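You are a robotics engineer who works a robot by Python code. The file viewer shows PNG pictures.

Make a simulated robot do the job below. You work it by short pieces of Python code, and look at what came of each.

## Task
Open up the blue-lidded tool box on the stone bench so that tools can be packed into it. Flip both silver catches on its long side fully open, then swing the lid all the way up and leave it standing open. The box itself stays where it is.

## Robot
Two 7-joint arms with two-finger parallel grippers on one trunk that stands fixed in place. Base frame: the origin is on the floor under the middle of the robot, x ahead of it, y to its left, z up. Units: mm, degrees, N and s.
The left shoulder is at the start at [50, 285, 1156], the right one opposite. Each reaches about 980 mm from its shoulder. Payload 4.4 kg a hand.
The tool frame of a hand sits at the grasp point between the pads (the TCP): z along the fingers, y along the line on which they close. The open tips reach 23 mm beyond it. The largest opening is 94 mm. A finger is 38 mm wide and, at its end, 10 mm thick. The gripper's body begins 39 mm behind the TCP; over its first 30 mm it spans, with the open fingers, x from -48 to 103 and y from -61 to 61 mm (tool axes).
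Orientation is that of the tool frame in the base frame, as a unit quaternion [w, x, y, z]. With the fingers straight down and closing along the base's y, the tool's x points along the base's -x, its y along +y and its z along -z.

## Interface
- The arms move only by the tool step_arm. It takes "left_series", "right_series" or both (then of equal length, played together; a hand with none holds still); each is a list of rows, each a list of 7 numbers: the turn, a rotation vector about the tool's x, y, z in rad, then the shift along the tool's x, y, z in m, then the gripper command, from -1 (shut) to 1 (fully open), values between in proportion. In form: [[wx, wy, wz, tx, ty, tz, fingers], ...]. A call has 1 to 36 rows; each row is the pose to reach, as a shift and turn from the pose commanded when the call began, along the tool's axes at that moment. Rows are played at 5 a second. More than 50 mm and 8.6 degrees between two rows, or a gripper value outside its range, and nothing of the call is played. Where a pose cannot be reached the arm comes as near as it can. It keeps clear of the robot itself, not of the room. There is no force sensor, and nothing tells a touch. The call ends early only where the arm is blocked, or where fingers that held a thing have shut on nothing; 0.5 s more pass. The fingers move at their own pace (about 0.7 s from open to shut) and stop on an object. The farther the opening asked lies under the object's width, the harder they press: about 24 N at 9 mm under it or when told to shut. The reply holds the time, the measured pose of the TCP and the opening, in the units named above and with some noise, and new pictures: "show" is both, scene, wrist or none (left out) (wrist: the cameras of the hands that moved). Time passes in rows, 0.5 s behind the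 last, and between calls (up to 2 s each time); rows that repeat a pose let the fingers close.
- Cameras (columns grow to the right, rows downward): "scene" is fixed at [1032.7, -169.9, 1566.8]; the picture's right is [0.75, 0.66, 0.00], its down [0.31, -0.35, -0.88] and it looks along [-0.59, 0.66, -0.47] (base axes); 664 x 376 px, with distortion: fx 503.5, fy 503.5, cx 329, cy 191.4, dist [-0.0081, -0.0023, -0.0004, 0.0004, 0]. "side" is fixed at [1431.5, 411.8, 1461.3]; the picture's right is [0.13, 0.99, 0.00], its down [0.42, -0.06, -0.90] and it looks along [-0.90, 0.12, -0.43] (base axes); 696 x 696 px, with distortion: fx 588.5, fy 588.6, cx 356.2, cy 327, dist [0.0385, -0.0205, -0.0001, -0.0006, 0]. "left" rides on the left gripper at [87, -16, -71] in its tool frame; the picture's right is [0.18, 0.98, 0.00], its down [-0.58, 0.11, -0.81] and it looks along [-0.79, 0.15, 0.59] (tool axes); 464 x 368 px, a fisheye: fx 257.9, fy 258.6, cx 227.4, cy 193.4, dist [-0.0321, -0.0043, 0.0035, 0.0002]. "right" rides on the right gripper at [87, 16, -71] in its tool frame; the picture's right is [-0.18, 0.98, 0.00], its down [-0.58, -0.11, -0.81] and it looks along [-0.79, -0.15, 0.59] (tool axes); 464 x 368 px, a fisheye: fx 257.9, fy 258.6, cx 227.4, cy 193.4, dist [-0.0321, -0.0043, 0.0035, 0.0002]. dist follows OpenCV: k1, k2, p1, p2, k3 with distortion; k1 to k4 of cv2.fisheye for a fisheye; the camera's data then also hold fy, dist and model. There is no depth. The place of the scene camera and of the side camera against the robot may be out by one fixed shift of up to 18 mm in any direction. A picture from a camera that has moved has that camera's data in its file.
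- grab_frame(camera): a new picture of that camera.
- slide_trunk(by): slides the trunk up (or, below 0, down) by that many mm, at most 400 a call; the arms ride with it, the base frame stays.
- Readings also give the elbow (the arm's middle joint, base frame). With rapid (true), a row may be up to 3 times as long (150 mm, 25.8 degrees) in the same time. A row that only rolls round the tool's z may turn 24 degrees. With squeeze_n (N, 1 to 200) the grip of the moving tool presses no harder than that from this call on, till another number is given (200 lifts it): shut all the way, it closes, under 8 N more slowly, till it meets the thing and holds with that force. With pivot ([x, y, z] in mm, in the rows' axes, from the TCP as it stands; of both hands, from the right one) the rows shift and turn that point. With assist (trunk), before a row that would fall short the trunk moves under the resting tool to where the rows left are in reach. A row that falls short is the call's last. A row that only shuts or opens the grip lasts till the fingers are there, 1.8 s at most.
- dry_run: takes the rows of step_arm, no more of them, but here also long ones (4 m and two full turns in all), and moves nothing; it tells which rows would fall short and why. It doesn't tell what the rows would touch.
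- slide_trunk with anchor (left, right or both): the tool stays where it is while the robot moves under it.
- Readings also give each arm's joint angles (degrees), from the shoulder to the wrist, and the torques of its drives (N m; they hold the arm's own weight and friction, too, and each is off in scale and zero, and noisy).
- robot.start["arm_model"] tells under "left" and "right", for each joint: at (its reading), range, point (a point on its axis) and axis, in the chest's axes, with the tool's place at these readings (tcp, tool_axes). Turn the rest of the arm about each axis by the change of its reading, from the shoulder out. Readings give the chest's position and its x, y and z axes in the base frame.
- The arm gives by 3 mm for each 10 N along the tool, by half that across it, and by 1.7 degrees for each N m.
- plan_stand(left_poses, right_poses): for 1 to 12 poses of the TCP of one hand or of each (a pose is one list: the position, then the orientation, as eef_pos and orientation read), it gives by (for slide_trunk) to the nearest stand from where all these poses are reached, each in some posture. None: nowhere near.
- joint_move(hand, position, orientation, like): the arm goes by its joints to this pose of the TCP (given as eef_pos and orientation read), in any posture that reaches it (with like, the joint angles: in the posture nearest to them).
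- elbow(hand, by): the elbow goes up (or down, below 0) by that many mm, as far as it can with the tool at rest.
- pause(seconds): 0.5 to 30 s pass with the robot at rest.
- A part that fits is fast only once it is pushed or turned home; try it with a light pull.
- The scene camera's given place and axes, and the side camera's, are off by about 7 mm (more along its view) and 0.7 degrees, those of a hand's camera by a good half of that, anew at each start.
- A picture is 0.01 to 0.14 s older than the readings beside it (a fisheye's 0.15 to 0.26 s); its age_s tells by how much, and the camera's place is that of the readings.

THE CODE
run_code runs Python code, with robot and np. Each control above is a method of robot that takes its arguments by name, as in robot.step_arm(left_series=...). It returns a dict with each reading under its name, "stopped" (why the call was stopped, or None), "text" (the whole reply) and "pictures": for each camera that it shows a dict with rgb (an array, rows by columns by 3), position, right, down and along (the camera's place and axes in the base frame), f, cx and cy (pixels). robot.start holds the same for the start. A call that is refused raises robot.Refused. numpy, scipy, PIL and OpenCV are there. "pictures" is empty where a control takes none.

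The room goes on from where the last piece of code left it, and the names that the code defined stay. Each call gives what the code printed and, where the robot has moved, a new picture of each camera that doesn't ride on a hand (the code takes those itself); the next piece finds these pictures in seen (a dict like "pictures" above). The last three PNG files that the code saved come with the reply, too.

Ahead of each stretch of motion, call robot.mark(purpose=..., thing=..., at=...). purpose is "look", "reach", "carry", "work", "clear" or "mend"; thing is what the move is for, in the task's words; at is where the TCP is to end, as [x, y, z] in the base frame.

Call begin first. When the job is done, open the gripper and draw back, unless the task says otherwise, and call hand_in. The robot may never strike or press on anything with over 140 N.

Request:
begin()

```text
The code runs in /workdir/runs/start0.
t: 0.0
left_eef_pos: [448.0, 585.2, 1317.5]
left_orientation: [0.0, 0.0, 1.0, 0.0]
left_opening: 94.2
left_joint angles: [0.2, 119.7, 18.2, 92.8, 121.6, -104.5, 11.8]
left_joint torques: [11.65, 19.31, 9.23, -4.79, 0.24, -0.19, -0.01]
left_elbow: [67.9, 648.0, 1367.2]
right_eef_pos: [425.1, 71.9, 1259.0]
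right_orientation: [-0.001, 0.0, 1.0, 0.001]
right_opening: 93.9
right_joint angles: [110.3, 6.3, -73.8, 95.2, -67.4, 105.4, -85.0]
right_joint torques: [25.89, 5.13, 9.37, -5.1, -0.01, -0.14, 0.07]
right_elbow: [442.7, -314.1, 1305.7]
trunk travel left (down, up): [-235.0, 328.0]
chest position: [1.1, -0.6, 1156.2]
chest axes: [[1.0, 0.0, 0.0], [0.0, 1.0, 0.0], [0.0, 0.0, 1.0]]
at 0 s; pictures: scene, side
```

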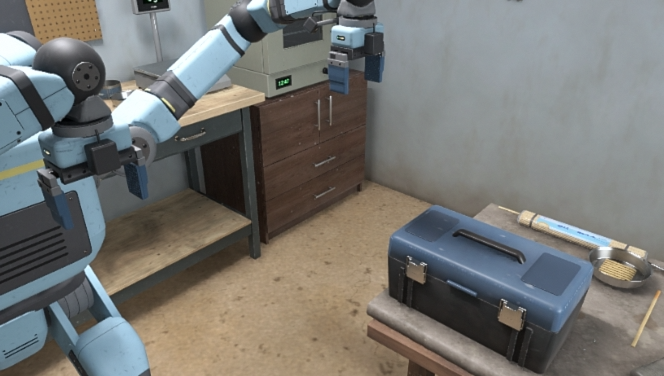

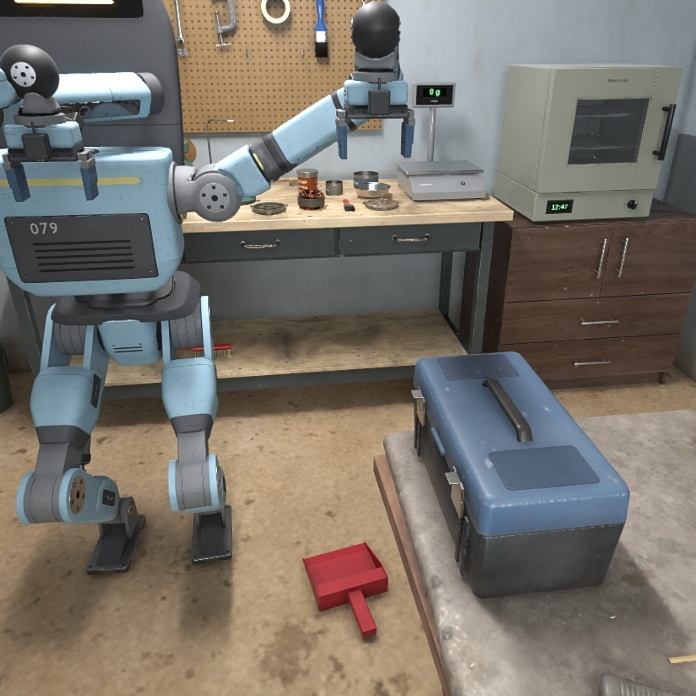

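```python
import numpy as np, cv2, json
from PIL import Image
print(robot.start.keys())
print(robot.start['text'])
print(json.dumps(robot.start['arm_model'],default=str))
for k,v in robot.start['pictures'].items():
    print(k,{a:(b if a!='rgb' else b.shape) for a,b in v.items()})
def crop(img,box,s,name):
    x0,y0,x1,y1=box
    im=Image.fromarray(img[y0:y1,x0:x1]).resize((int((x1-x0)*s),int((y1-y0)*s)),Image.BICUBIC)
    im.save(name)
P=robot.start['pictures']
crop(P['scene']['rgb'],(360,190,620,376),4,'a.png')
crop(P['side']['rgb'],(380,330,660,620),4,'b.png')
print([m for m in dir(robot) if not m.startswith('_')])
```

```text
dict_keys(['stopped', 'text', 't', 'left_eef_pos', 'left_orientation', 'left_opening', 'left_joint angles', 'left_joint torques', 'left_elbow', 'right_eef_pos', 'right_orientation', 'right_opening', 'right_joint angles', 'right_joint torques', 'right_elbow', 'trunk travel left (down, up)', 'chest position', 'chest axes', 'pictures', 'arm_model'])
t: 0.0
left_eef_pos: [448.0, 585.2, 1317.5]
left_orientation: [0.0, 0.0, 1.0, 0.0]
left_opening: 94.2
left_joint angles: [0.2, 119.7, 18.2, 92.8, 121.6, -104.5, 11.8]
left_joint torques: [11.65, 19.31, 9.23, -4.79, 0.24, -0.19, -0.01]
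left_elbow: [67.9, 648.0, 1367.2]
right_eef_pos: [425.1, 71.9, 1259.0]
right_orientation: [-0.001, 0.0, 1.0, 0.001]
right_opening: 93.9
right_joint angles: [110.3, 6.3, -73.8, 95.2, -67.4, 105.4, -85.0]
right_joint torques: [25.89, 5.13, 9.37, -5.1, -0.01, -0.14, 0.07]
right_elbow: [442.7, -314.1, 1305.7]
trunk travel left (down, up): [-235.0, 328.0]
chest position: [1.1, -0.6, 1156.2]
chest axes: [[1.0, 0.0, 0.0], [0.0, 1.0, 0.0], [0.0, 0.0, 1.0]]
{"left": {"at": [0.21, 119.66, 18.25, 92.81, 121.65, -104.53, 11.76], "range": [[-66.0, 170.0], [-23.0, 147.0], [-147.0, 147.0], [2.0, 144.0], [-164.0, 164.0], [-115.0, 115.0], [-172.0, 172.0]], "point": [[50.0, 209.4, 0.0], [50.0, 285.0, 0.0], [49.8, 394.5, 62.4], [68.2, 646.9, 213.3], [190.4, 638.8, 255.6], [448.2, 585.1, 323.9], [448.2, 585.1, 268.9]], "axis": [[0.0, -1.0, 0.0], [1.0, 0.0, 0.0037], [0.0018, -0.869, -0.4949], [0.3161, 0.47, -0.8241], [-0.9477, 0.1974, -0.2509], [-0.204, -0.979, 0.0001], [0.0, 0.0001, 1.0]], "slides": [false, false, false, false, false, false, false], "tcp": [448.2, 585.1, 161.9], "tool_axes": [[-1.0, 0.0001, 0.0], [0.0001, 1.0, -0.0001], [0.0, -0.0001, -1.0]]}, "right": {"at": [110.32, 6.25, -73.82, 95.24, -67.38, 105.36, -84.99], "range": [[-66.0, 170.0], [-23.0, 147.0], [-147.0, 147.0], [2.0, 144.0], [-164.0, 164.0], [-115.0, 115.0], [-172.0, 172.0]], "point": [[50.0, -209.4, 0.0], [50.0, -285.0, 0.0], [167.5, -298.7, 43.5], [441.5, -311.6, 151.0], [449.4, -189.1, 192.3], [426.5, 72.2, 264.3], [426.6, 72.2, 209.3]], "axis": [[0.0, -1.0, 0.0], [0.3473, 0.0, -0.9377], [0.9322, -0.1089, 0.3453], [-0.362, -0.277, 0.89], [-0.0839, 0.9606, 0.2649], [-0.9962, -0.0869, -0.0002], [0.0002, 0.0, -1.0]], "slides": [false, false, false, false, false, false, false], "tcp": [426.6, 72.2, 102.3], "tool_axes":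 [[-1.0, 0.0004, -0.0002], [0.0004, 1.0, 0.0], [0.0002, 0.0, -1.0]]}}
scene {'position': array([1032.7, -169.9, 1566.8]), 'right': array([0.7494, 0.6621, 0.    ]), 'down': array([ 0.3093, -0.35  , -0.8842]), 'along': array([-0.5855,  0.6626, -0.4671]), 'f': 503.5, 'cx': 329.0, 'cy': 191.4, 'fy': 503.5, 'dist': array([-0.0081, -0.0023, -0.0004,  0.0004,  0.    ]), 'model': 'radial', 'age_s': 0.036, 'rgb': (376, 664, 3)}
right {'position': array([ 339.6,   88.7, 1330.4]), 'right': array([ 1.850e-01,  9.827e-01, -3.000e-04]), 'down': array([ 0.5813, -0.1092,  0.8063]), 'along': array([ 0.7924, -0.1492, -0.5914]), 'f': 257.9, 'cx': 227.4, 'cy': 193.4, 'fy': 258.6, 'dist': array([-0.0321, -0.0043,  0.0035,  0.0002]), 'model': 'fisheye', 'age_s': 0.215, 'rgb': (368, 464, 3)}
left {'position': array([ 361.4,  568.3, 1388.8]), 'right': array([-0.1843,  0.9828, -0.    ]), 'down': array([0.5821, 0.1092, 0.8057]), 'along': array([ 0.7919,  0.1485, -0.5923]), 'f': 257.9, 'cx': 227.4, 'cy': 193.4, 'fy': 258.6, 'dist': array([-0.0321, -0.0043,  0.0035,  0.0002]), 'model': 'fisheye', 'age_s': 0.192, 'rgb': (368, 464, 3)}
side {'position': array([1431.5,  411.8, 1461.3]), 'right': array([0.1289, 0.9917, 0.    ]), 'down': array([ 0.4249, -0.0552, -0.9036]), 'along': array([-0.896 ,  0.1165, -0.4284]), 'f': 588.5, 'cx': 356.2, 'cy': 327.0, 'fy': 588.6, 'dist': array([ 0.0385, -0.0205, -0.0001, -0.0006,  0.    ]), 'model': 'radial', 'age_s': 0.048, 'rgb': (696, 696, 3)}
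['Refused', 'start']
at 0 s; pictures: a.png, b.png
```

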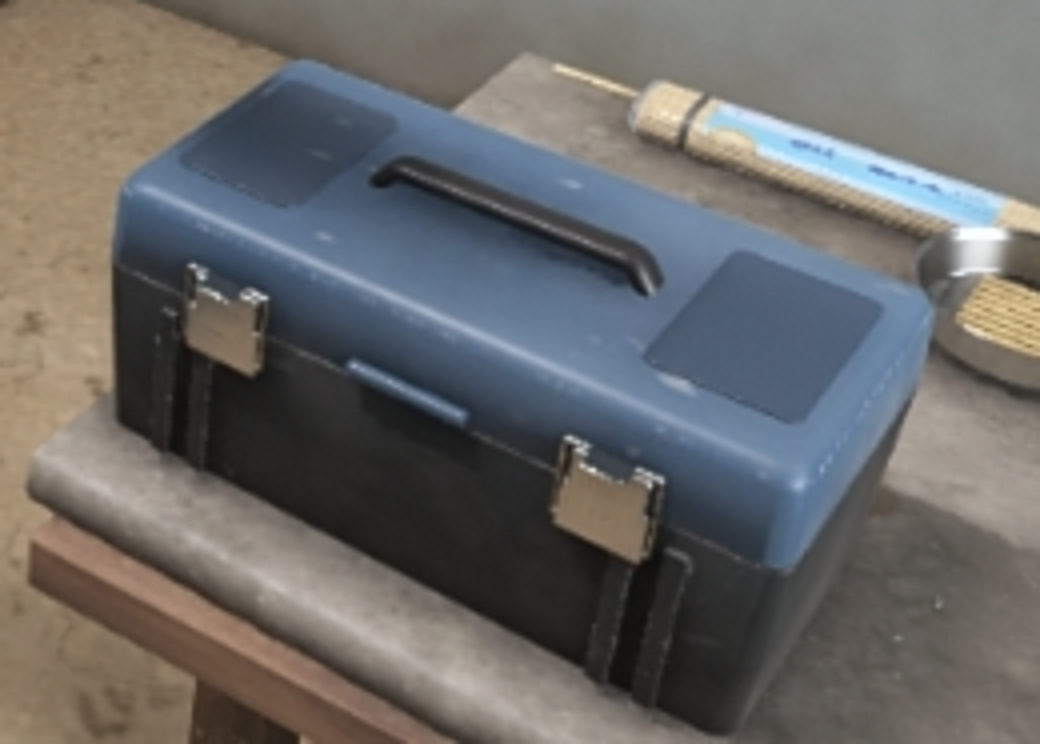

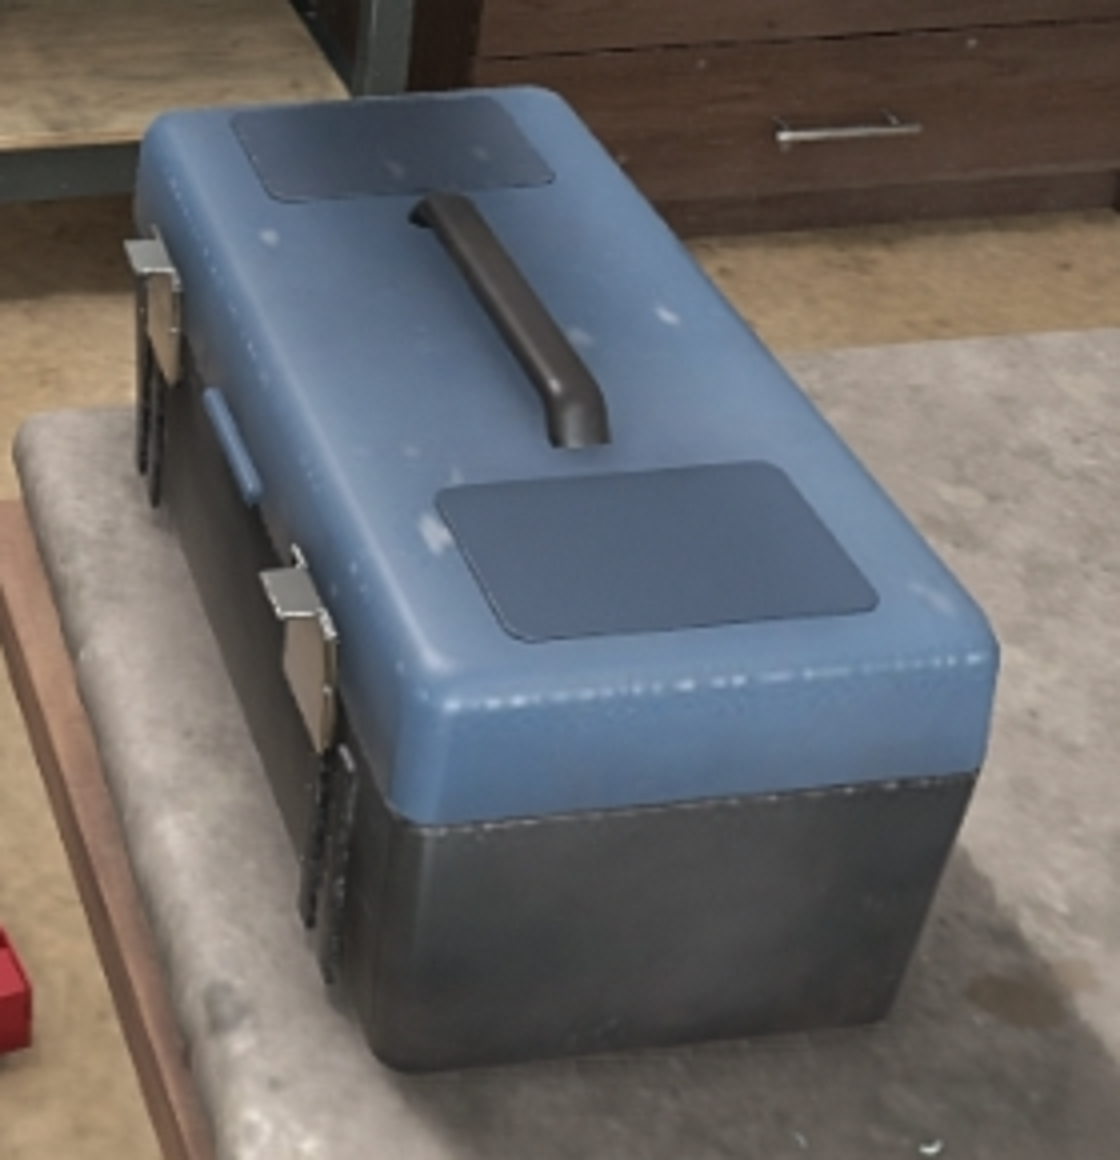

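```python
def grab(cam,n=1):
    fr=[robot.grab_frame(camera=cam) for _ in range(n)]
    p=dict(fr[-1]['pictures'][cam])
    p['rgb']=np.mean([f['pictures'][cam]['rgb'].astype(float) for f in fr],0).round().astype(np.uint8)
    return p
S0=grab('scene',6); D0=grab('side',6); L0=grab('left',4); R0=grab('right',4)
def cropi(img,box,s):
    x0,y0,x1,y1=box
    return np.array(Image.fromarray(img[y0:y1,x0:x1]).resize((int((x1-x0)*s),int((y1-y0)*s)),Image.LANCZOS))
Image.fromarray(np.vstack([np.hstack([cropi(S0['rgb'],(395,245,445,295),12),cropi(S0['rgb'],(487,290,537,340),12)]),
 np.hstack([cropi(D0['rgb'],(398,382,448,432),12),cropi(D0['rgb'],(430,463,490,523),10)])])).save('a.png')
Image.fromarray(np.hstack([cropi(L0['rgb'],(0,0,464,368),2),cropi(R0['rgb'],(0,0,464,368),2)])).save('b.png')
```

```text
at 0 s; pictures: a.png, b.png
```

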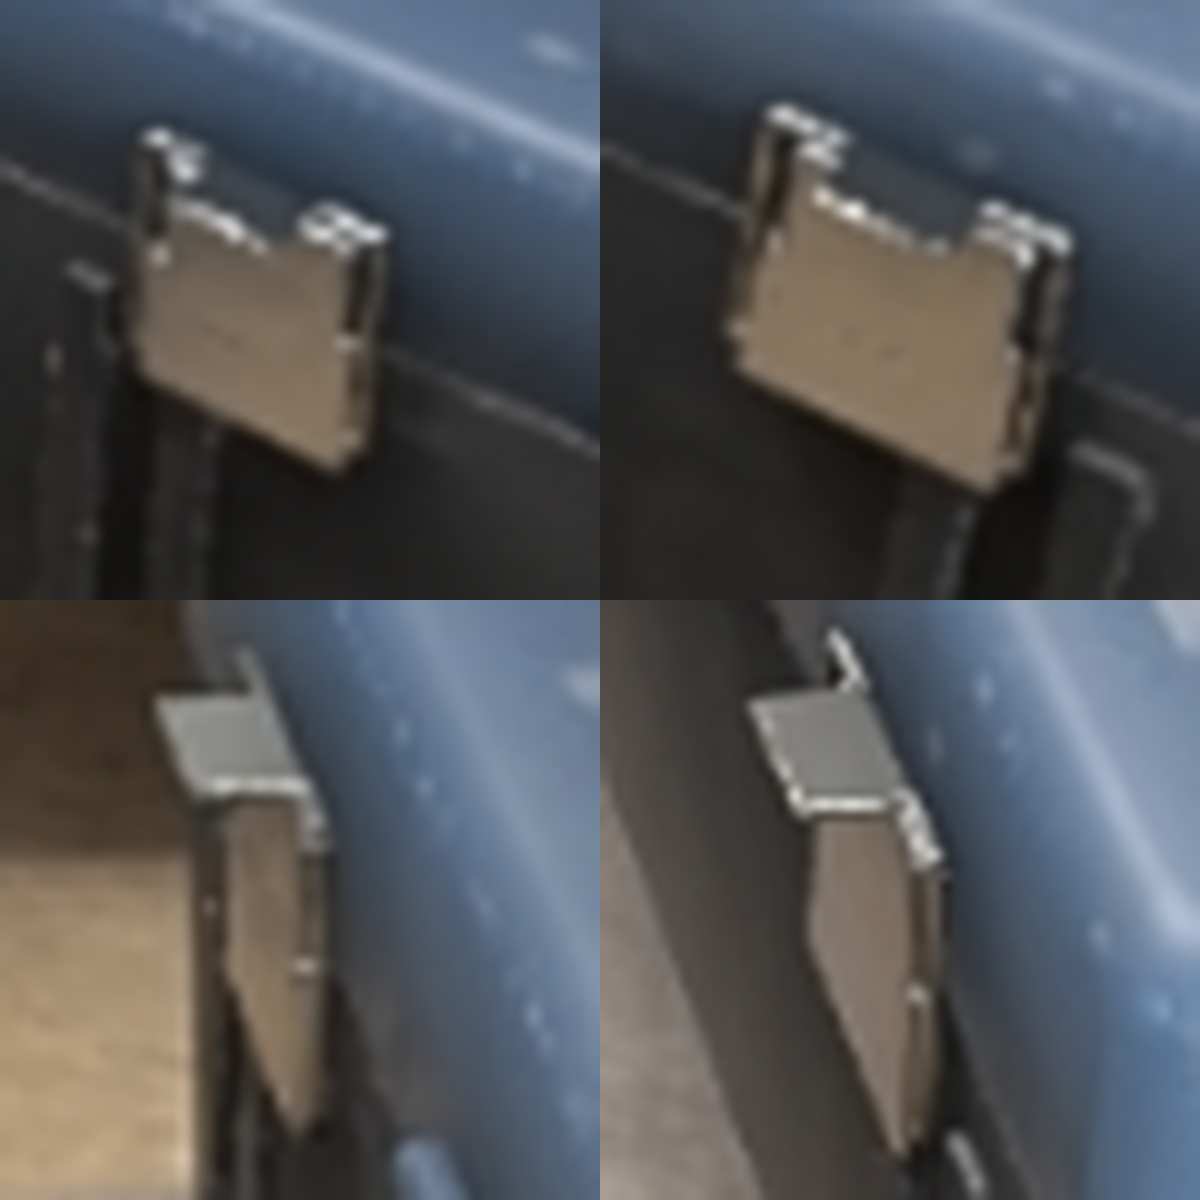

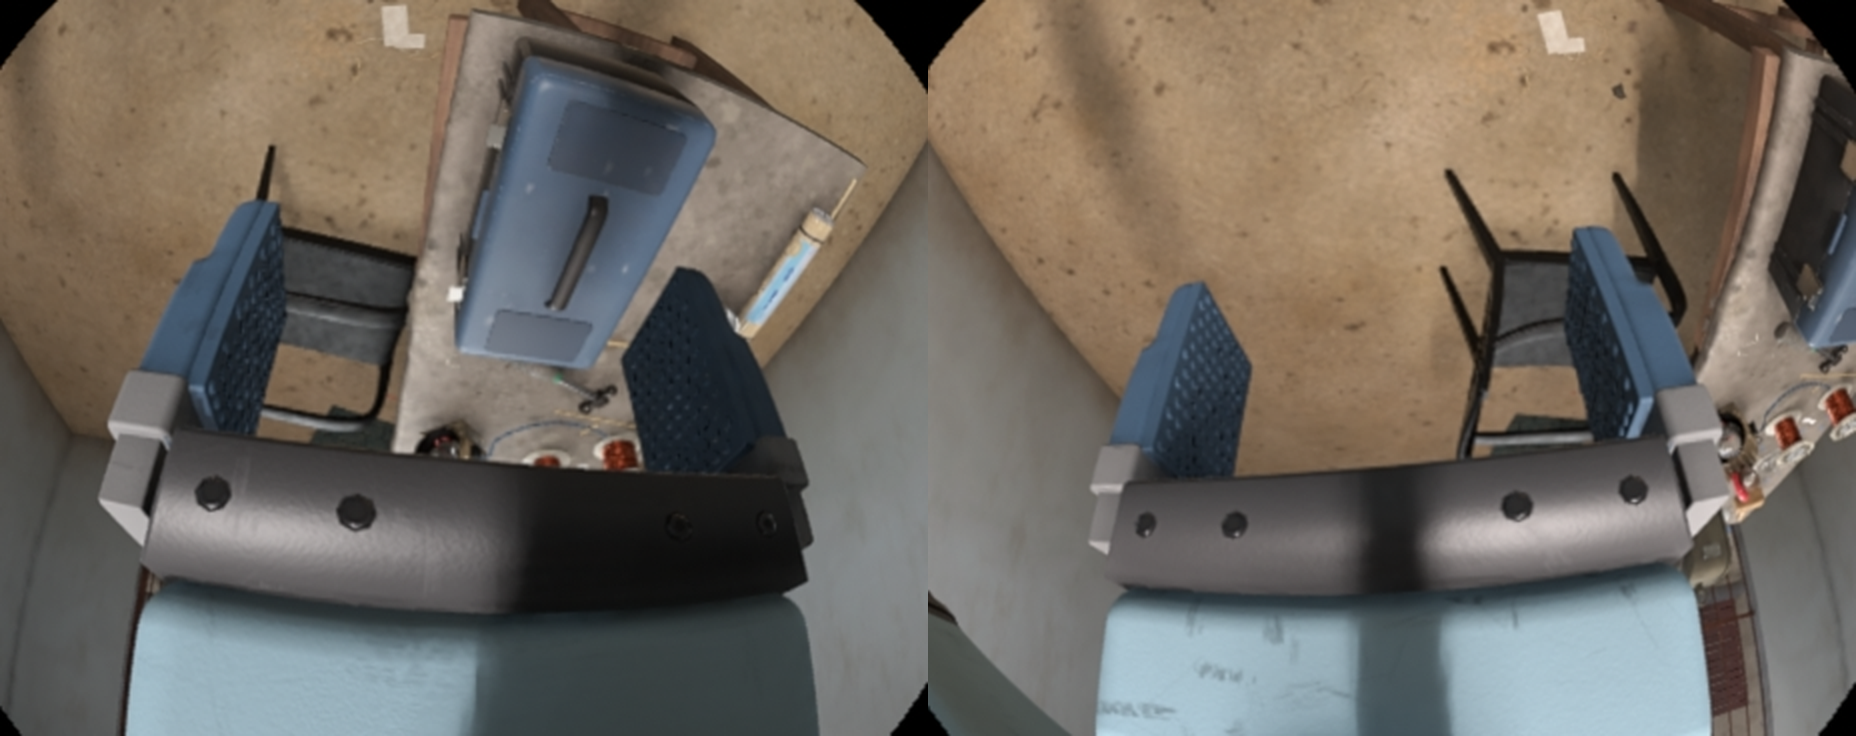

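```python
from scipy.spatial.transform import Rotation as Rot
from scipy.optimize import least_squares
def camR(c): return np.array([c['right'],c['down'],c['along']],float)
def Kof(c): return np.array([[c['f'],0,c['cx']],[0,c.get('fy',c['f']),c['cy']],[0,0,1]],float)
def ray(c,uv):
    p=np.array(uv,float).reshape(1,1,2)
    if c['model']=='fisheye': n=cv2.fisheye.undistortPoints(p,Kof(c),np.array(c['dist'],float))
    else: n=cv2.undistortPoints(p,Kof(c),np.array(c['dist'],float))
    d=camR(c).T@np.array([n[0,0,0],n[0,0,1],1.]); return np.array(c['position'],float),d/np.linalg.norm(d)
def proj(c,X):
    X=np.atleast_2d(np.array(X,float)); Y=(X-c['position'])@camR(c).T
    if c['model']=='fisheye':
        r=np.hypot(Y[:,0],Y[:,1]); th=np.arctan2(r,Y[:,2]); k=c['dist']
        td=th*(1+k[0]*th**2+k[1]*th**4+k[2]*th**6+k[3]*th**8)
        return np.c_[c['f']*td*Y[:,0]/r+c['cx'],c['fy']*td*Y[:,1]/r+c['cy']]
    return cv2.projectPoints(Y.reshape(-1,1,3),np.zeros(3),np.zeros(3),Kof(c),np.array(c['dist'],float))[0].reshape(-1,2)
def tri(obs):
    A=np.zeros((3,3));b=np.zeros(3)
    for c,uv in obs:
        o,d=ray(c,uv); M=np.eye(3)-np.outer(d,d); A+=M; b+=M@o
    X=np.linalg.solve(A,b)
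    return X,[np.round(proj(c,X)[0]-uv,1) for c,uv in obs]
def un(o,s,p,off=(0,0)): return np.array([o[0]+(p[0]-off[0]+.5)/s-.5,o[1]+(p[1]-off[1]+.5)/s-.5])
np.set_printoptions(precision=1,suppress=True)
s1=lambda p:un((395,245),12,p); s2=lambda p:un((487,290),12,p,(600,0))
d1=lambda p:un((398,382),12,p,(0,600)); d2=lambda p:un((430,463),10,p,(600,600))
sa=lambda p:un((360,190),4,p); da=lambda p:un((380,330),4,p)
pts={'t1 out -x':(s1((175,205)),d1((158,700))),'t1 out +x':(s1((272,248)),d1((200,792))),
't1 in -x':(s1((205,155)),d1((262,697))),'t1 in +x':(s1((310,210)),d1((300,788))),
't2 out -x':(s2((815,192)),d2((752,705))),'t2 out +x':(s2((945,250)),d2((802,808))),
't2 in -x':(s2((850,135)),d2((855,692))),'t2 in +x':(s2((985,205)),d2((900,803))),
'c1 bot +x':(s1((338,472)),d1((300,1135))),'c2 bot +x':(s2((990,492)),d2((903,1155))),
'c1 bot -x':(s1((140,372)),d1((228,965))),'c2 bot -x':(s2((738,368)),d2((808,935))),
'c1 mid':(s1((347,343)),d1((305,966))),'c2 mid':(s2((1013,350)),d2((917,994))),
'lip -x':(sa((352,365)),da((208,393))),'lip +x':(sa((465,417)),da((252,497))),
'spot1':(sa((325,237)),da((268,236))),'spot2':(sa((571,184)),da((667,316))),'spot3':(sa((678,383)),da((435,533))),
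'seam corner':(sa((785,572)),da((420,829))),
'pad2 a':(sa((643,358)),da((435,492))),'pad2 b':(sa((742,249)),da((772,460))),'pad2 c':(sa((885,298)),da((882,605))),'pad2 d':(sa((802,425)),da((520,643))),
'pad1 a':(sa((178,160)),da((229,112))),'pad1 b':(sa((290,78)),da((495,95))),'pad1 c':(sa((400,120)),da((558,182))),'pad1 d':(sa((285,208)),da((275,204))),
'bot corner':(sa((722,735)),da((400,1072))),
}
for k,(a,b) in pts.items():
    print(k,*tri([(S0,a),(D0,b)]))
im=cropi(L0['rgb'],(200,0,400,200),6).copy()
for k,(a,b) in pts.items():
    X,_=tri([(S0,a),(D0,b)]); u=proj(L0,X)[0]
    cv2.circle(im,(int((u[0]-200+.5)*6),int((u[1]+.5)*6)),3,(255,0,0),-1)
Image.fromarray(im).save('a.png')
```

```text
t1 out -x [567.9 619.8 919.7] [array([-0.1, -0.5]), array([-0.2,  0.6])]
t1 out +x [587.4 622.2 917. ] [array([-0. , -0.1]), array([0. , 0.1])]
t1 in -x [563.4 637.  917.7] [array([-0. ,  0.2]), array([ 0.1, -0.2])]
t1 in +x [585.9 637.4 915.9] [array([-0. ,  0.1]), array([ 0.1, -0.1])]
t2 out -x [785.8 622.6 916.2] [array([-0. ,  0.2]), array([ 0.2, -0.3])]
t2 out +x [807.1 623.9 915.5] [array([0. , 0.2]), array([ 0.2, -0.3])]
t2 in -x [784.8 638.1 916.8] [array([0. , 0.6]), array([ 0.3, -0.7])]
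t2 in +x [807.8 637.8 915.8] [array([0. , 0.4]), array([ 0.2, -0.5])]
c1 bot +x [597.4 637.  863.2] [array([-0. , -0.2]), array([-0.1,  0.2])]
c2 bot +x [818. 639. 861.] [array([-0.,  0.]), array([ 0.1, -0. ])]
c1 bot -x [554.2 636.1 864.5] [array([-0. , -0.1]), array([0. , 0.1])]
c2 bot -x [774.6 637.4 862.8] [array([-0.,  0.]), array([ 0.1, -0. ])]
c1 mid [596.7 636.6 892.3] [array([-0. , -0.1]), array([0. , 0.1])]
c2 mid [816.6 639.6 889.4] [array([0. , 0.3]), array([ 0.2, -0.4])]
lip -x [655.3 637.  900.6] [array([-0. ,  0.1]), array([ 0.1, -0.1])]
lip +x [720.1 638.4 898.7] [array([0. , 0.5]), array([ 0.3, -0.7])]
spot1 [614.  670.2 947.1] [array([-0. , -0.1]), array([-0. ,  0.1])]
spot2 [690.6 810.3 946. ] [array([-0. , -0.1]), array([0. , 0.1])]
spot3 [807.2 676.2 945. ] [array([-0.,  0.]), array([ 0.1, -0. ])]
seam corner [880.2 651.7 885.6] [array([-0. , -0.1]), array([0. , 0.1])]
pad2 a [786.4 683.2 945.7] [array([-0., -0.]), array([0. , 0.1])]
pad2 b [788.8 805.5 949.4] [array([-0.1, -0.3]), array([-0.1,  0.4])]
pad2 c [862.1 808.7 948. ] [array([0.1, 0.8]), array([ 0.5, -1.1])]
pad2 d [863.9 685.  944.6] [array([-0. , -0.1]), array([0. , 0.1])]
pad1 a [512.3 679.4 950.2] [array([-0. , -0.3]), array([-0.1,  0.4])]
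pad1 b [509.6 806.1 948.9] [array([-0. , -0.3]), array([-0.1,  0.4])]
pad1 c [584.4 807.7 946.5] [array([-0. ,  0.1]), array([ 0.1, -0.2])]
pad1 d [581.8 682.7 944. ] [array([-0. ,  0.4]), array([ 0.2, -0.5])]
bot corner [871.6 658.8 764.7] [array([-0. ,  0.1]), array([ 0.1, -0.1])]
at 0 s; pictures: a.png
```

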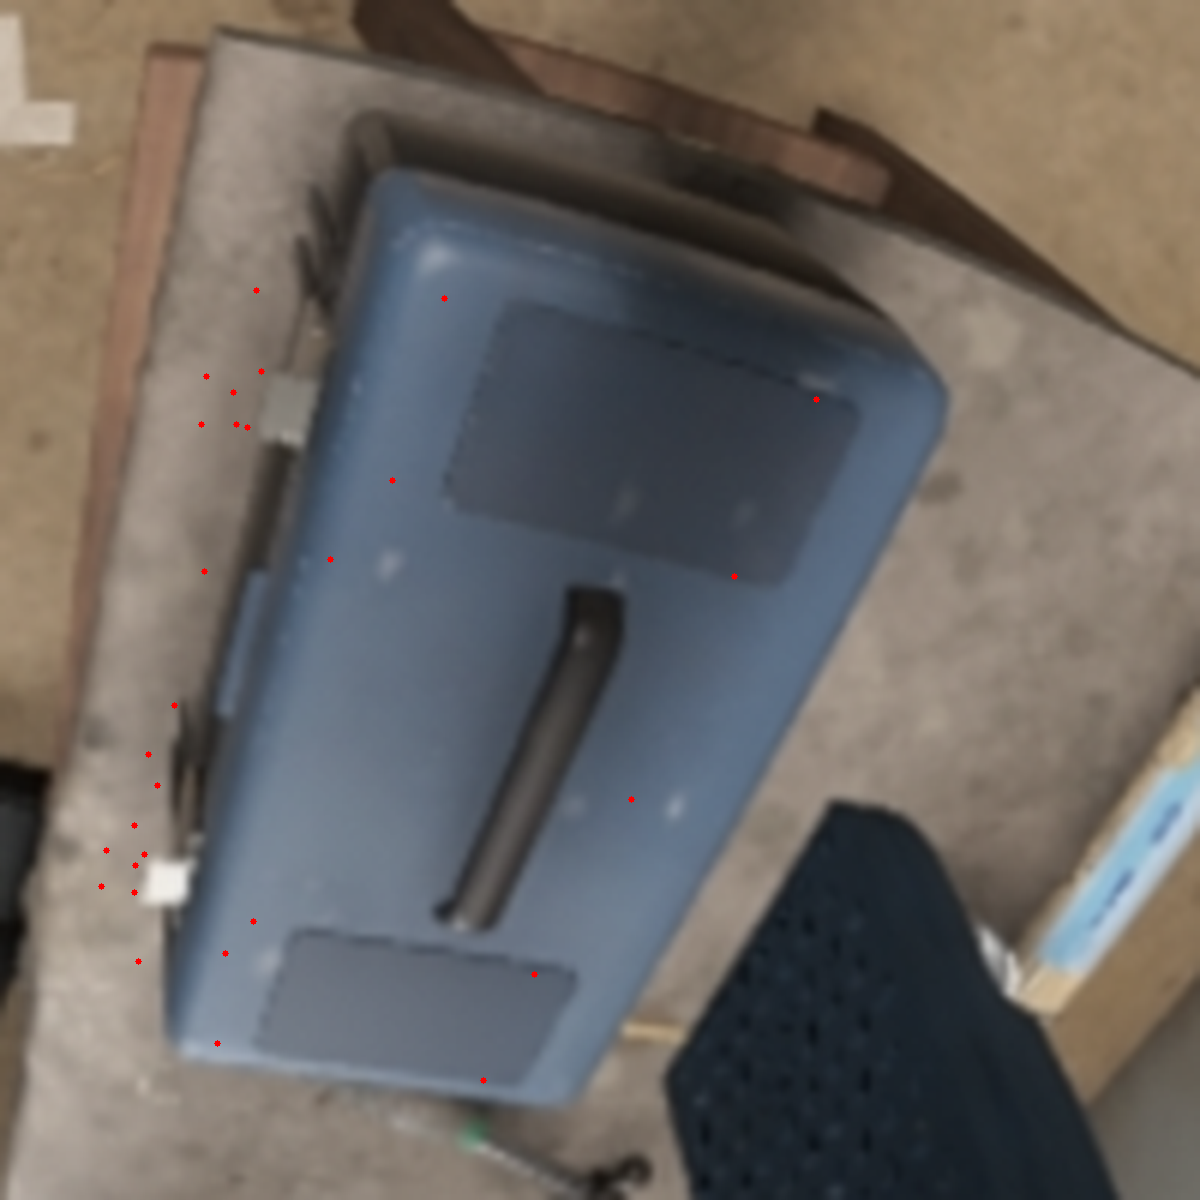

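```python
def Rq(q): return Rot.from_quat([q[1],q[2],q[3],q[0]]).as_matrix()
def qR(R):
    q=Rot.from_matrix(R).as_quat(); return [q[3],q[0],q[1],q[2]]
st=robot.start
def fingerpts(p,R,op):
    out=[]
    for s in (-1,1):
        for x in (-19,19):
            for y in (0,10):
                out.append(p+R@np.array([x,s*(op/2+y),23]))
    return np.array(out)
def overlay(c,box,s,X,col=(255,0,0),r=2,im=None):
    if im is None: im=cropi(c['rgb'],box,s).copy()
    for u in proj(c,X):
        cv2.circle(im,(int((u[0]-box[0]+.5)*s),int((u[1]-box[1]+.5)*s)),r,col,-1)
    return im
XL=fingerpts(np.array(st['left_eef_pos']),Rq(st['left_orientation']),94)
XR=fingerpts(np.array(st['right_eef_pos']),Rq(st['right_orientation']),94)
a=overlay(S0,(310,10,410,110),8,XL); b=overlay(D0,(325,75,425,175),8,XL)
Image.fromarray(np.hstack([a,b])).save('a.png')
a=overlay(S0,(30,120,163,253),6,XR); b=overlay(D0,(0,110,114,224),7,XR)
Image.fromarray(np.hstack([a,b])).save('b.png')
Image.fromarray(overlay(L0,(0,50,464,300),3.5,XL)).save('c.png')
```

```text
at 0 s; pictures: a.png, b.png, c.png
```

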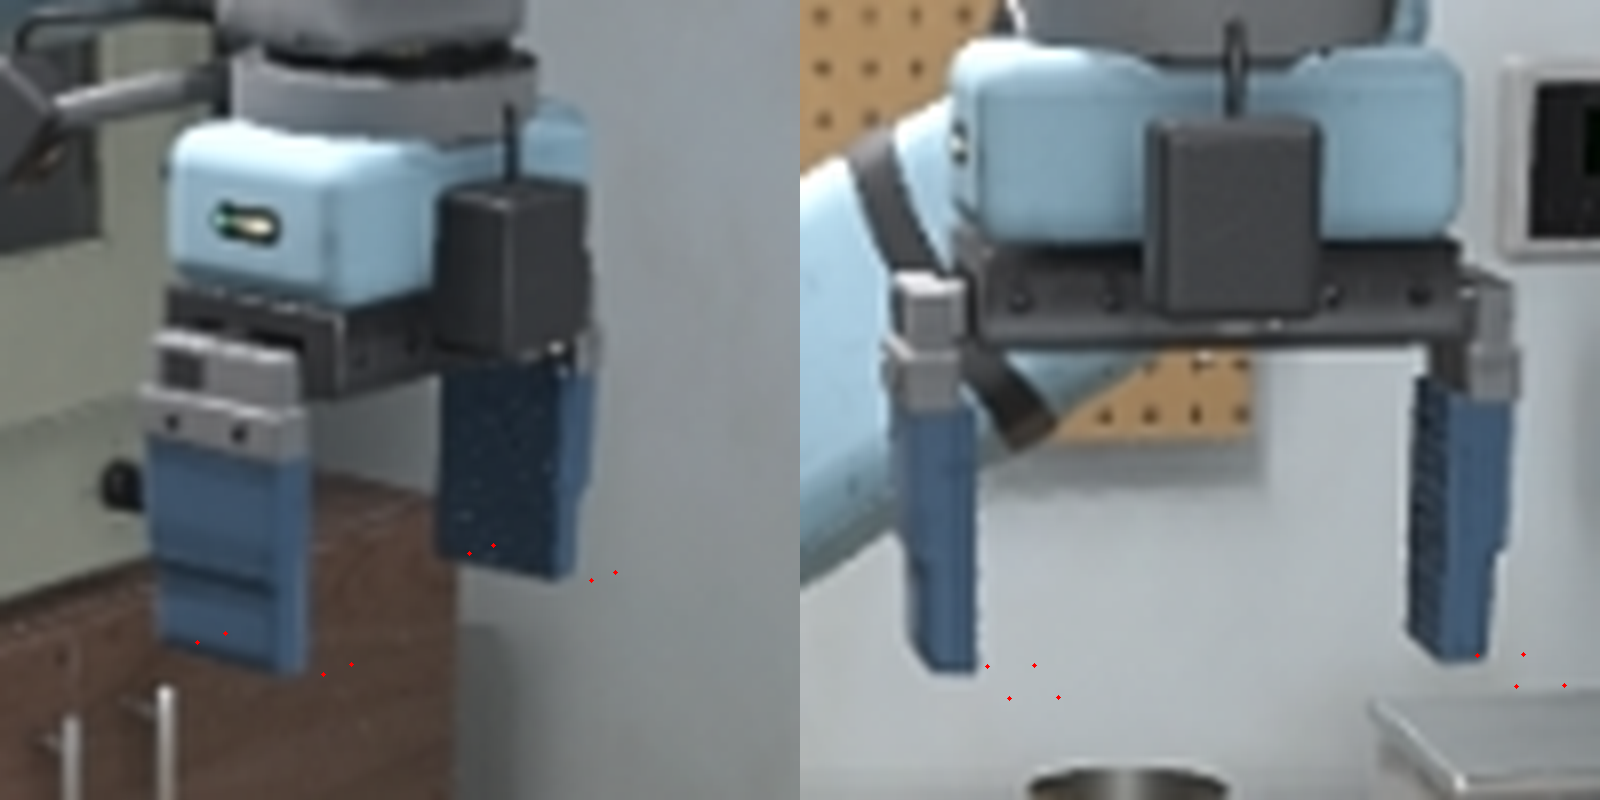

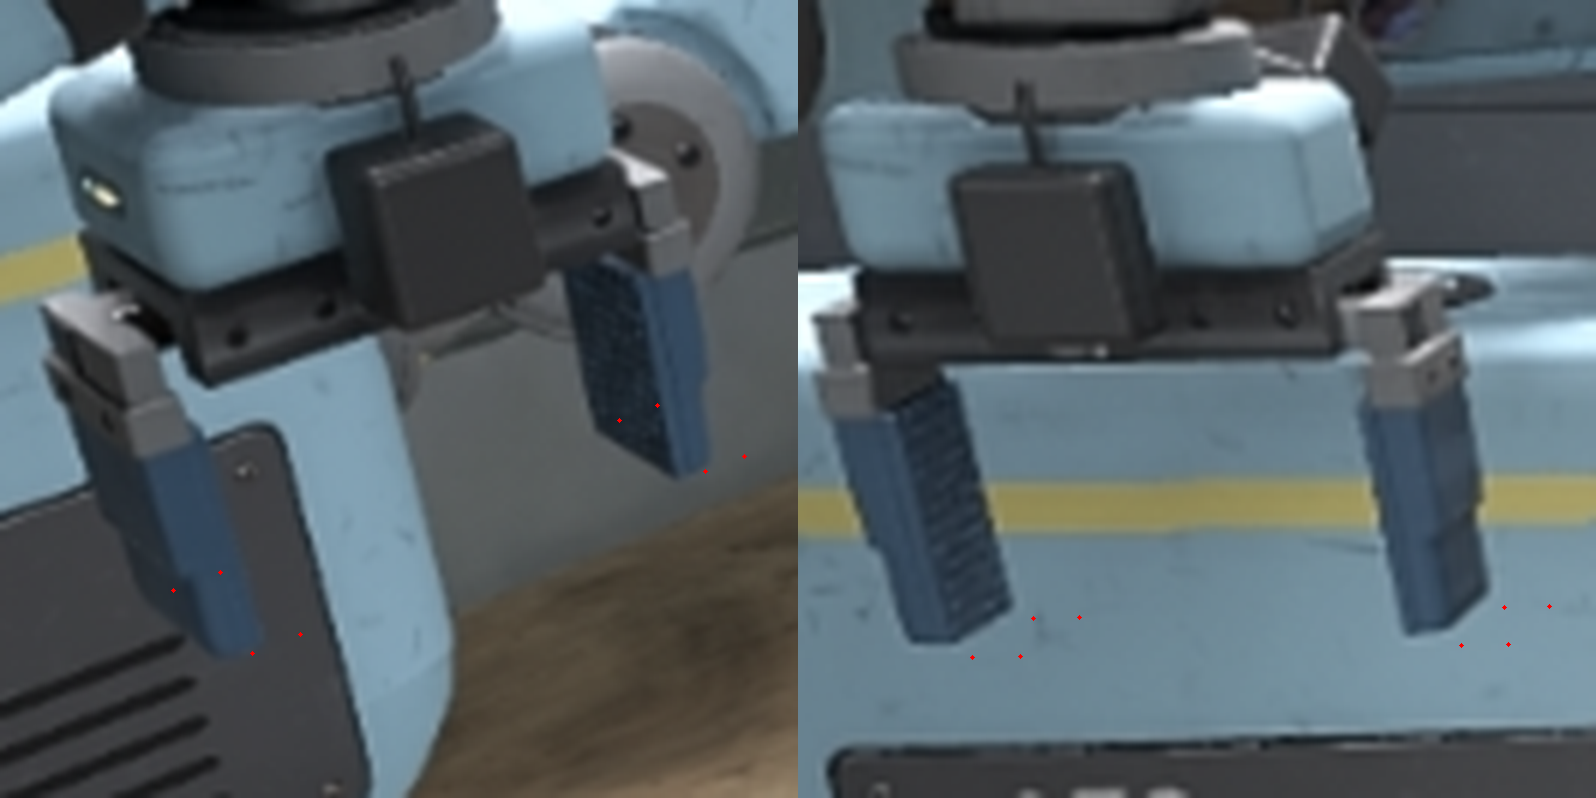

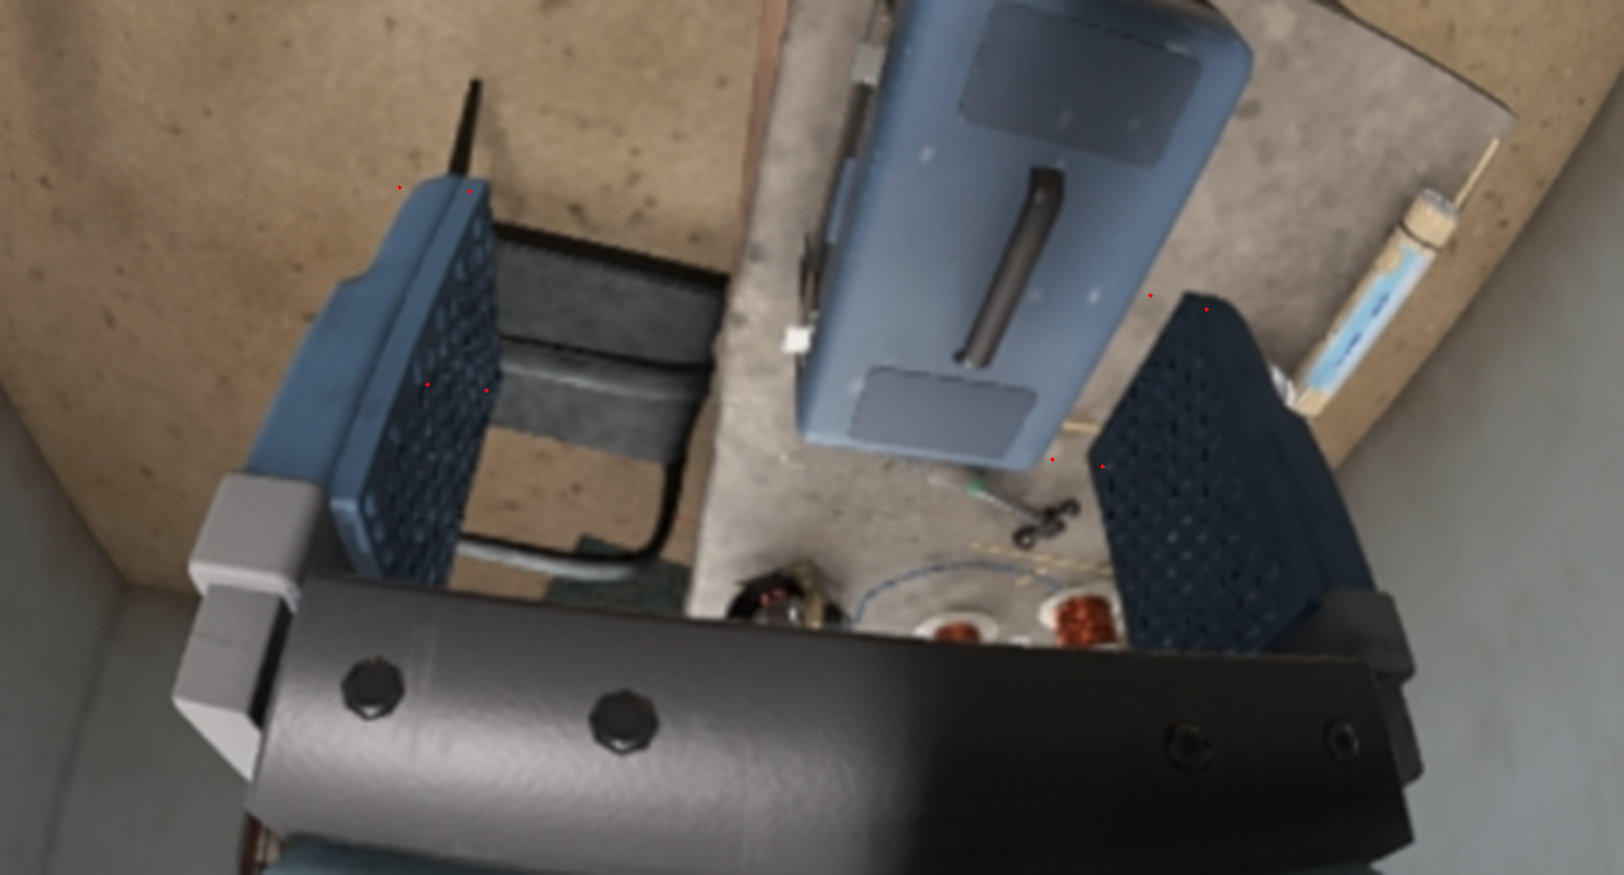

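```python
pL0,RL0=np.array(st['left_eef_pos']),Rq(st['left_orientation']); pR0,RR0=np.array(st['right_eef_pos']),Rq(st['right_orientation'])
S0['name']='scene';D0['name']='side';L0['name']='left';R0['name']='right'
def tp(p,R,x,y,z=23): return p+R@np.array([x,y,z],float)
fs=lambda p:un((310,10),8,p); fd=lambda p:un((325,75),8,p,(800,0)); gs=lambda p:un((30,120),6,p); gd=lambda p:un((0,110),7,p,(798,0)); lc=lambda p:un((0,50),3.5,p); lb=lambda p:un((200,0),6,p)
known=[(S0,tp(pL0,RL0,-19,-47),fs((305,668))),(S0,tp(pL0,RL0,19,47),fs((437,556))),(S0,tp(pL0,RL0,-19,47),fs((557,581))),
(D0,tp(pL0,RL0,-19,-47),fd((977,673))),(D0,tp(pL0,RL0,19,47),fd((1407,630))),(D0,tp(pL0,RL0,-19,47),fd((1445,662))),
(S0,tp(pR0,RR0,-19,-47),gs((264,645))),(S0,tp(pR0,RR0,19,47),gs((597,428))),(S0,tp(pR0,RR0,-19,47),gs((680,480))),
(D0,tp(pR0,RR0,-19,-47),gd((952,643))),(D0,tp(pR0,RR0,19,-47),gd((1013,606))),(D0,tp(pR0,RR0,-19,47),gd((1406,635))),
(L0,tp(pL0,RL0,19,-47),lc((488,180))),(L0,tp(pL0,RL0,-19,-47),lc((503,378))),(L0,tp(pL0,RL0,19,47),lc((1186,292))),(L0,tp(pL0,RL0,-19,47),lc((1088,456)))]
obs={k:[(S0,a),(D0,b)] for k,(a,b) in pts.items()}
for k,v in {'t1 out -x':(272,375),'t1 out +x':(260,440),'t1 in -x':(320,380),'t1 in +x':(305,445),'t2 out -x':(148,862),'t2 out +x':(143,903),'t2 in -x':(190,862),'t2 in +x':(184,905),'spot1':(390,565),'spot2':(675,805),'spot3':(266,962),'pad1 a':(510,297),'pad1 b':(865,405),'pad1 c':(785,588),'pad1 d':(445,505),'pad2 a':(292,927),'pad2 b':(580,970),'pad2 c':(525,1087),'pad2 d':(252,1052)}.items():
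    obs[k].append((L0,lb(v)))
names=['scene','side','left','right']
def corr(c,cal):
    v=cal[c['name']]; R=camR(c); c2=dict(c)
    R2=Rot.from_rotvec(np.radians(v[3:])).as_matrix()@R
    c2['position']=np.array(c['position'])+R.T@v[:3]+(cal['shift'] if c['name'] in('scene','side') else 0)
    c2['right'],c2['down'],c2['along']=R2; return c2
def ba(known,obs,level):
    ks=list(obs); x0=np.r_[np.zeros(27),np.concatenate([tri(obs[k])[0] for k in ks])]
    def unpack(x):
        cal={n:x[6*i:6*i+6] for i,n in enumerate(names)}; cal['shift']=x[24:27]
        return cal,{k:x[27+3*i:30+3*i] for i,k in enumerate(ks)}
    def f(x):
        cal,X=unpack(x); r=[]; cc={}
        def C(c):
            if id(c) not in cc: cc[id(c)]=corr(c,cal)
            return cc[id(c)]
        for c,P,uv in known: r+=list((proj(C(c),P)[0]-uv)/(0.7 if c['name'] in('scene','side') else 1.2))
        for k in ks:
            for c,uv in obs[k]: r+=list((proj(C(c),X[k])[0]-uv)/0.6)
        for n in names:
            s=1 if n in('scene','side') else .6
            r+=list(cal[n]/(s*np.array([4,4,6,.45,.45,.45])))
        r+=list(cal['shift']/9)
        for g in level:
            z=np.array([X[k][2] for k in g]); r+=list((z-z.mean())/0.7)
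        return np.array(r)
    s=least_squares(f,x0,loss='soft_l1'); cal,X=unpack(s.x)
    cov=np.linalg.inv(s.jac.T@s.jac); sd=np.sqrt(np.diag(cov))
    print('rms',np.sqrt(np.mean(s.fun**2)))
    return cal,X,{k:sd[27+3*i:30+3*i] for i,k in enumerate(ks)}
level=[[k for k in obs if k.startswith('pad')],[k for k in obs if k[:2] in('t1','t2')],[k for k in obs if ' bot ' in k],['spot1','spot2','spot3']]
cal,X,sd=ba(known,obs,level)
print(cal)
for k in X: print(k,X[k],sd[k])
```

```text
rms 0.631967506952199
{'scene': array([ 0.5, -0.7, -2.4,  0.2, -0. , -0.2]), 'side': array([ 1. ,  0.5,  0.8,  0.3, -0.4, -0.3]), 'left': array([-3.2,  0.9,  3.6, -0.4,  0.5,  0. ]), 'right': array([ 0., -0., -0., -0.,  0., -0.]), 'shift': array([4.4, 5.1, 2.3])}
t1 out -x [567.9 634.6 910.7] [1.7 1.4 1.6]
t1 out +x [591.3 635.3 910.7] [2.  1.4 1.6]
t1 in -x [565.9 650.4 910.5] [1.7 1.4 1.6]
t1 in +x [590.8 650.3 910.5] [2.  1.5 1.6]
t2 out -x [791.4 633.3 910.8] [1.7 1.7 1.6]
t2 out +x [813.3 634.3 910.7] [1.7 1.8 1.6]
t2 in -x [789.7 649.5 910.6] [1.7 1.8 1.6]
t2 in +x [813.5 648.9 910.5] [1.7 1.9 1.6]
c1 bot +x [600.  650.2 855.5] [2.2 1.7 2. ]
c2 bot +x [823.8 649.6 855.5] [1.8 1.9 1.9]
c1 bot -x [555.4 650.1 855.6] [2.3 1.7 2. ]
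c2 bot -x [779.1 649.  855.7] [1.9 1.8 2. ]
c1 mid [598.9 650.  884.4] [2.4 1.8 2.3]
c2 mid [822.1 650.4 883.5] [2.  2.  2.2]
lip -x [658.5 649.7 893.3] [2.2 1.8 2.2]
lip +x [724.4 650.3 891.8] [2.1 1.9 2.3]
spot1 [616.4 684.2 939.6] [1.7 1.5 1.6]
spot2 [695.1 824.  939.2] [1.9 1.9 1.7]
spot3 [812.8 687.3 939.6] [1.7 1.9 1.6]
seam corner [886.5 661.9 880.7] [1.9 2.1 2.3]
pad2 a [791.7 694.5 940.1] [1.8 1.9 1.6]
pad2 b [791.4 820.4 940.3] [2.1 2.1 1.7]
pad2 c [868.  821.3 940.3] [2.  2.4 1.7]
pad2 d [870.3 695.2 940.1] [1.7 2.1 1.6]
pad1 a [511.3 695.  940.4] [1.8 1.4 1.6]
pad1 b [510.8 821.8 940.1] [2.1 2.  1.6]
pad1 c [587.9 822.4 939.9] [1.9 1.8 1.7]
pad1 d [588.4 695.1 940. ] [2.1 1.5 1.6]
bot corner [877.7 669.1 757.9] [2.1 2.2 2.9]
at 0 s; pictures: none, as the robot has not moved
```

```python
from scipy.spatial.transform import Slerp
AM=st['arm_model']['left']
def fk(q,chest):
    R=np.eye(3);t=np.zeros(3);ax=[];pt=[]
    for i in range(7):
        a=np.array(AM['axis'][i]);a=a/np.linalg.norm(a);p=np.array(AM['point'][i])
        ax.append(R@a);pt.append(R@p+t+chest)
        Ri=Rot.from_rotvec(a*np.radians(q[i]-AM['at'][i])).as_matrix()
        t=R@(p-Ri@p)+t;R=R@Ri
    return R@np.array(AM['tcp'])+t+chest,R@np.array(AM['tool_axes']).T,np.array(ax),np.array(pt)
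Rdown=np.diag([-1.,1,-1])
def rx(a): return Rot.from_euler('x',a,degrees=True).as_matrix()
def ry(a): return Rot.from_euler('y',a,degrees=True).as_matrix()
def rz(a): return Rot.from_euler('z',a,degrees=True).as_matrix()
cmd={'p':np.array([448.3,585.0,1317.7]),'R':Rdown.copy(),'g':1.0}
def mkrows(poses):
    return [list(map(float,np.r_[Rot.from_matrix(cmd['R'].T@R).as_rotvec(),cmd['R'].T@(p-cmd['p'])/1000,g])) for p,R,g in poses]
log=[]
def play(poses,**kw):
    r=robot.step_arm(left_series=mkrows(poses),**kw)
    cmd['p'],cmd['R'],cmd['g']=np.array(poses[-1][0]),np.array(poses[-1][1]),poses[-1][2]
    log.append((dict(cmd),r))
    print('stopped',r['stopped'],'t',r['t']); 
    if r['stopped']: print(r['text'])
    print('cmd',cmd['p'],'meas-cmd',np.array(r['left_eef_pos'])-cmd['p'],'rot err',np.degrees(Rot.from_matrix(Rq(r['left_orientation'])@cmd['R'].T).as_rotvec()),'open',r['left_opening'])
    print('q',r['left_joint angles'],'tau',r['left_joint torques'],'chest',r['chest position'],'elbow',r['left_elbow'])
    return r
def ease(n): 
    s=np.arange(1,n+1)/n; return (1-np.cos(np.pi*s))/2
def bez(ctrl,R1,n,g=None,rend=1.0):
    P=[cmd['p']]+[np.array(c,float) for c in ctrl]; sl=Slerp([0,1],Rot.from_matrix([cmd['R'],R1])); out=[]
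    g=cmd['g'] if g is None else g
    for s in ease(n):
        Q=list(P)
        while len(Q)>1: Q=[(1-s)*a+s*b for a,b in zip(Q[:-1],Q[1:])]
        out.append((Q[0],sl(min(1,s/rend)).as_matrix(),g))
    return out
EDGE=np.array([0,47.,23])   # pad edge at the tip of the +y finger
def at(E,tilt,e=EDGE):
    R=rx(tilt)@Rdown; return np.array(E,float)-R@e,R
p1,R1=at([580,638,942],10)
path=bez([[p1[0],p1[1],p1[2]+150],p1],R1,16)
print(p1,max(np.linalg.norm(a[0]-b[0]) for a,b in zip(path[:-1],path[1:])))
print(robot.dry_run(left_series=mkrows(path))['text'])
test=[(p1,R1,1)]+[(*at(E,t),1) for E,t in [([580,638,907],10),([580,605,850],15),([580,615,815],25),([680,610,940],10),([792,638,940],10),([792,638,907],10),([792,605,850],15),([792,615,815],25)]]
print(robot.dry_run(left_series=mkrows(test))['text'])
```

```text
[580.  587.7 956.5] 38.94384240364284
every row is in reach
left hand would fall short: row 6, 7, 8, 9 (row 6: joint 1, 2 at its end (1 is at the shoulder); short by 46.0 mm and 0.0 degrees; another posture of the arm reaches the last pose; with assist the robot looks for a place from which the rows are in reach)
at 0 s; pictures: scene, side
```

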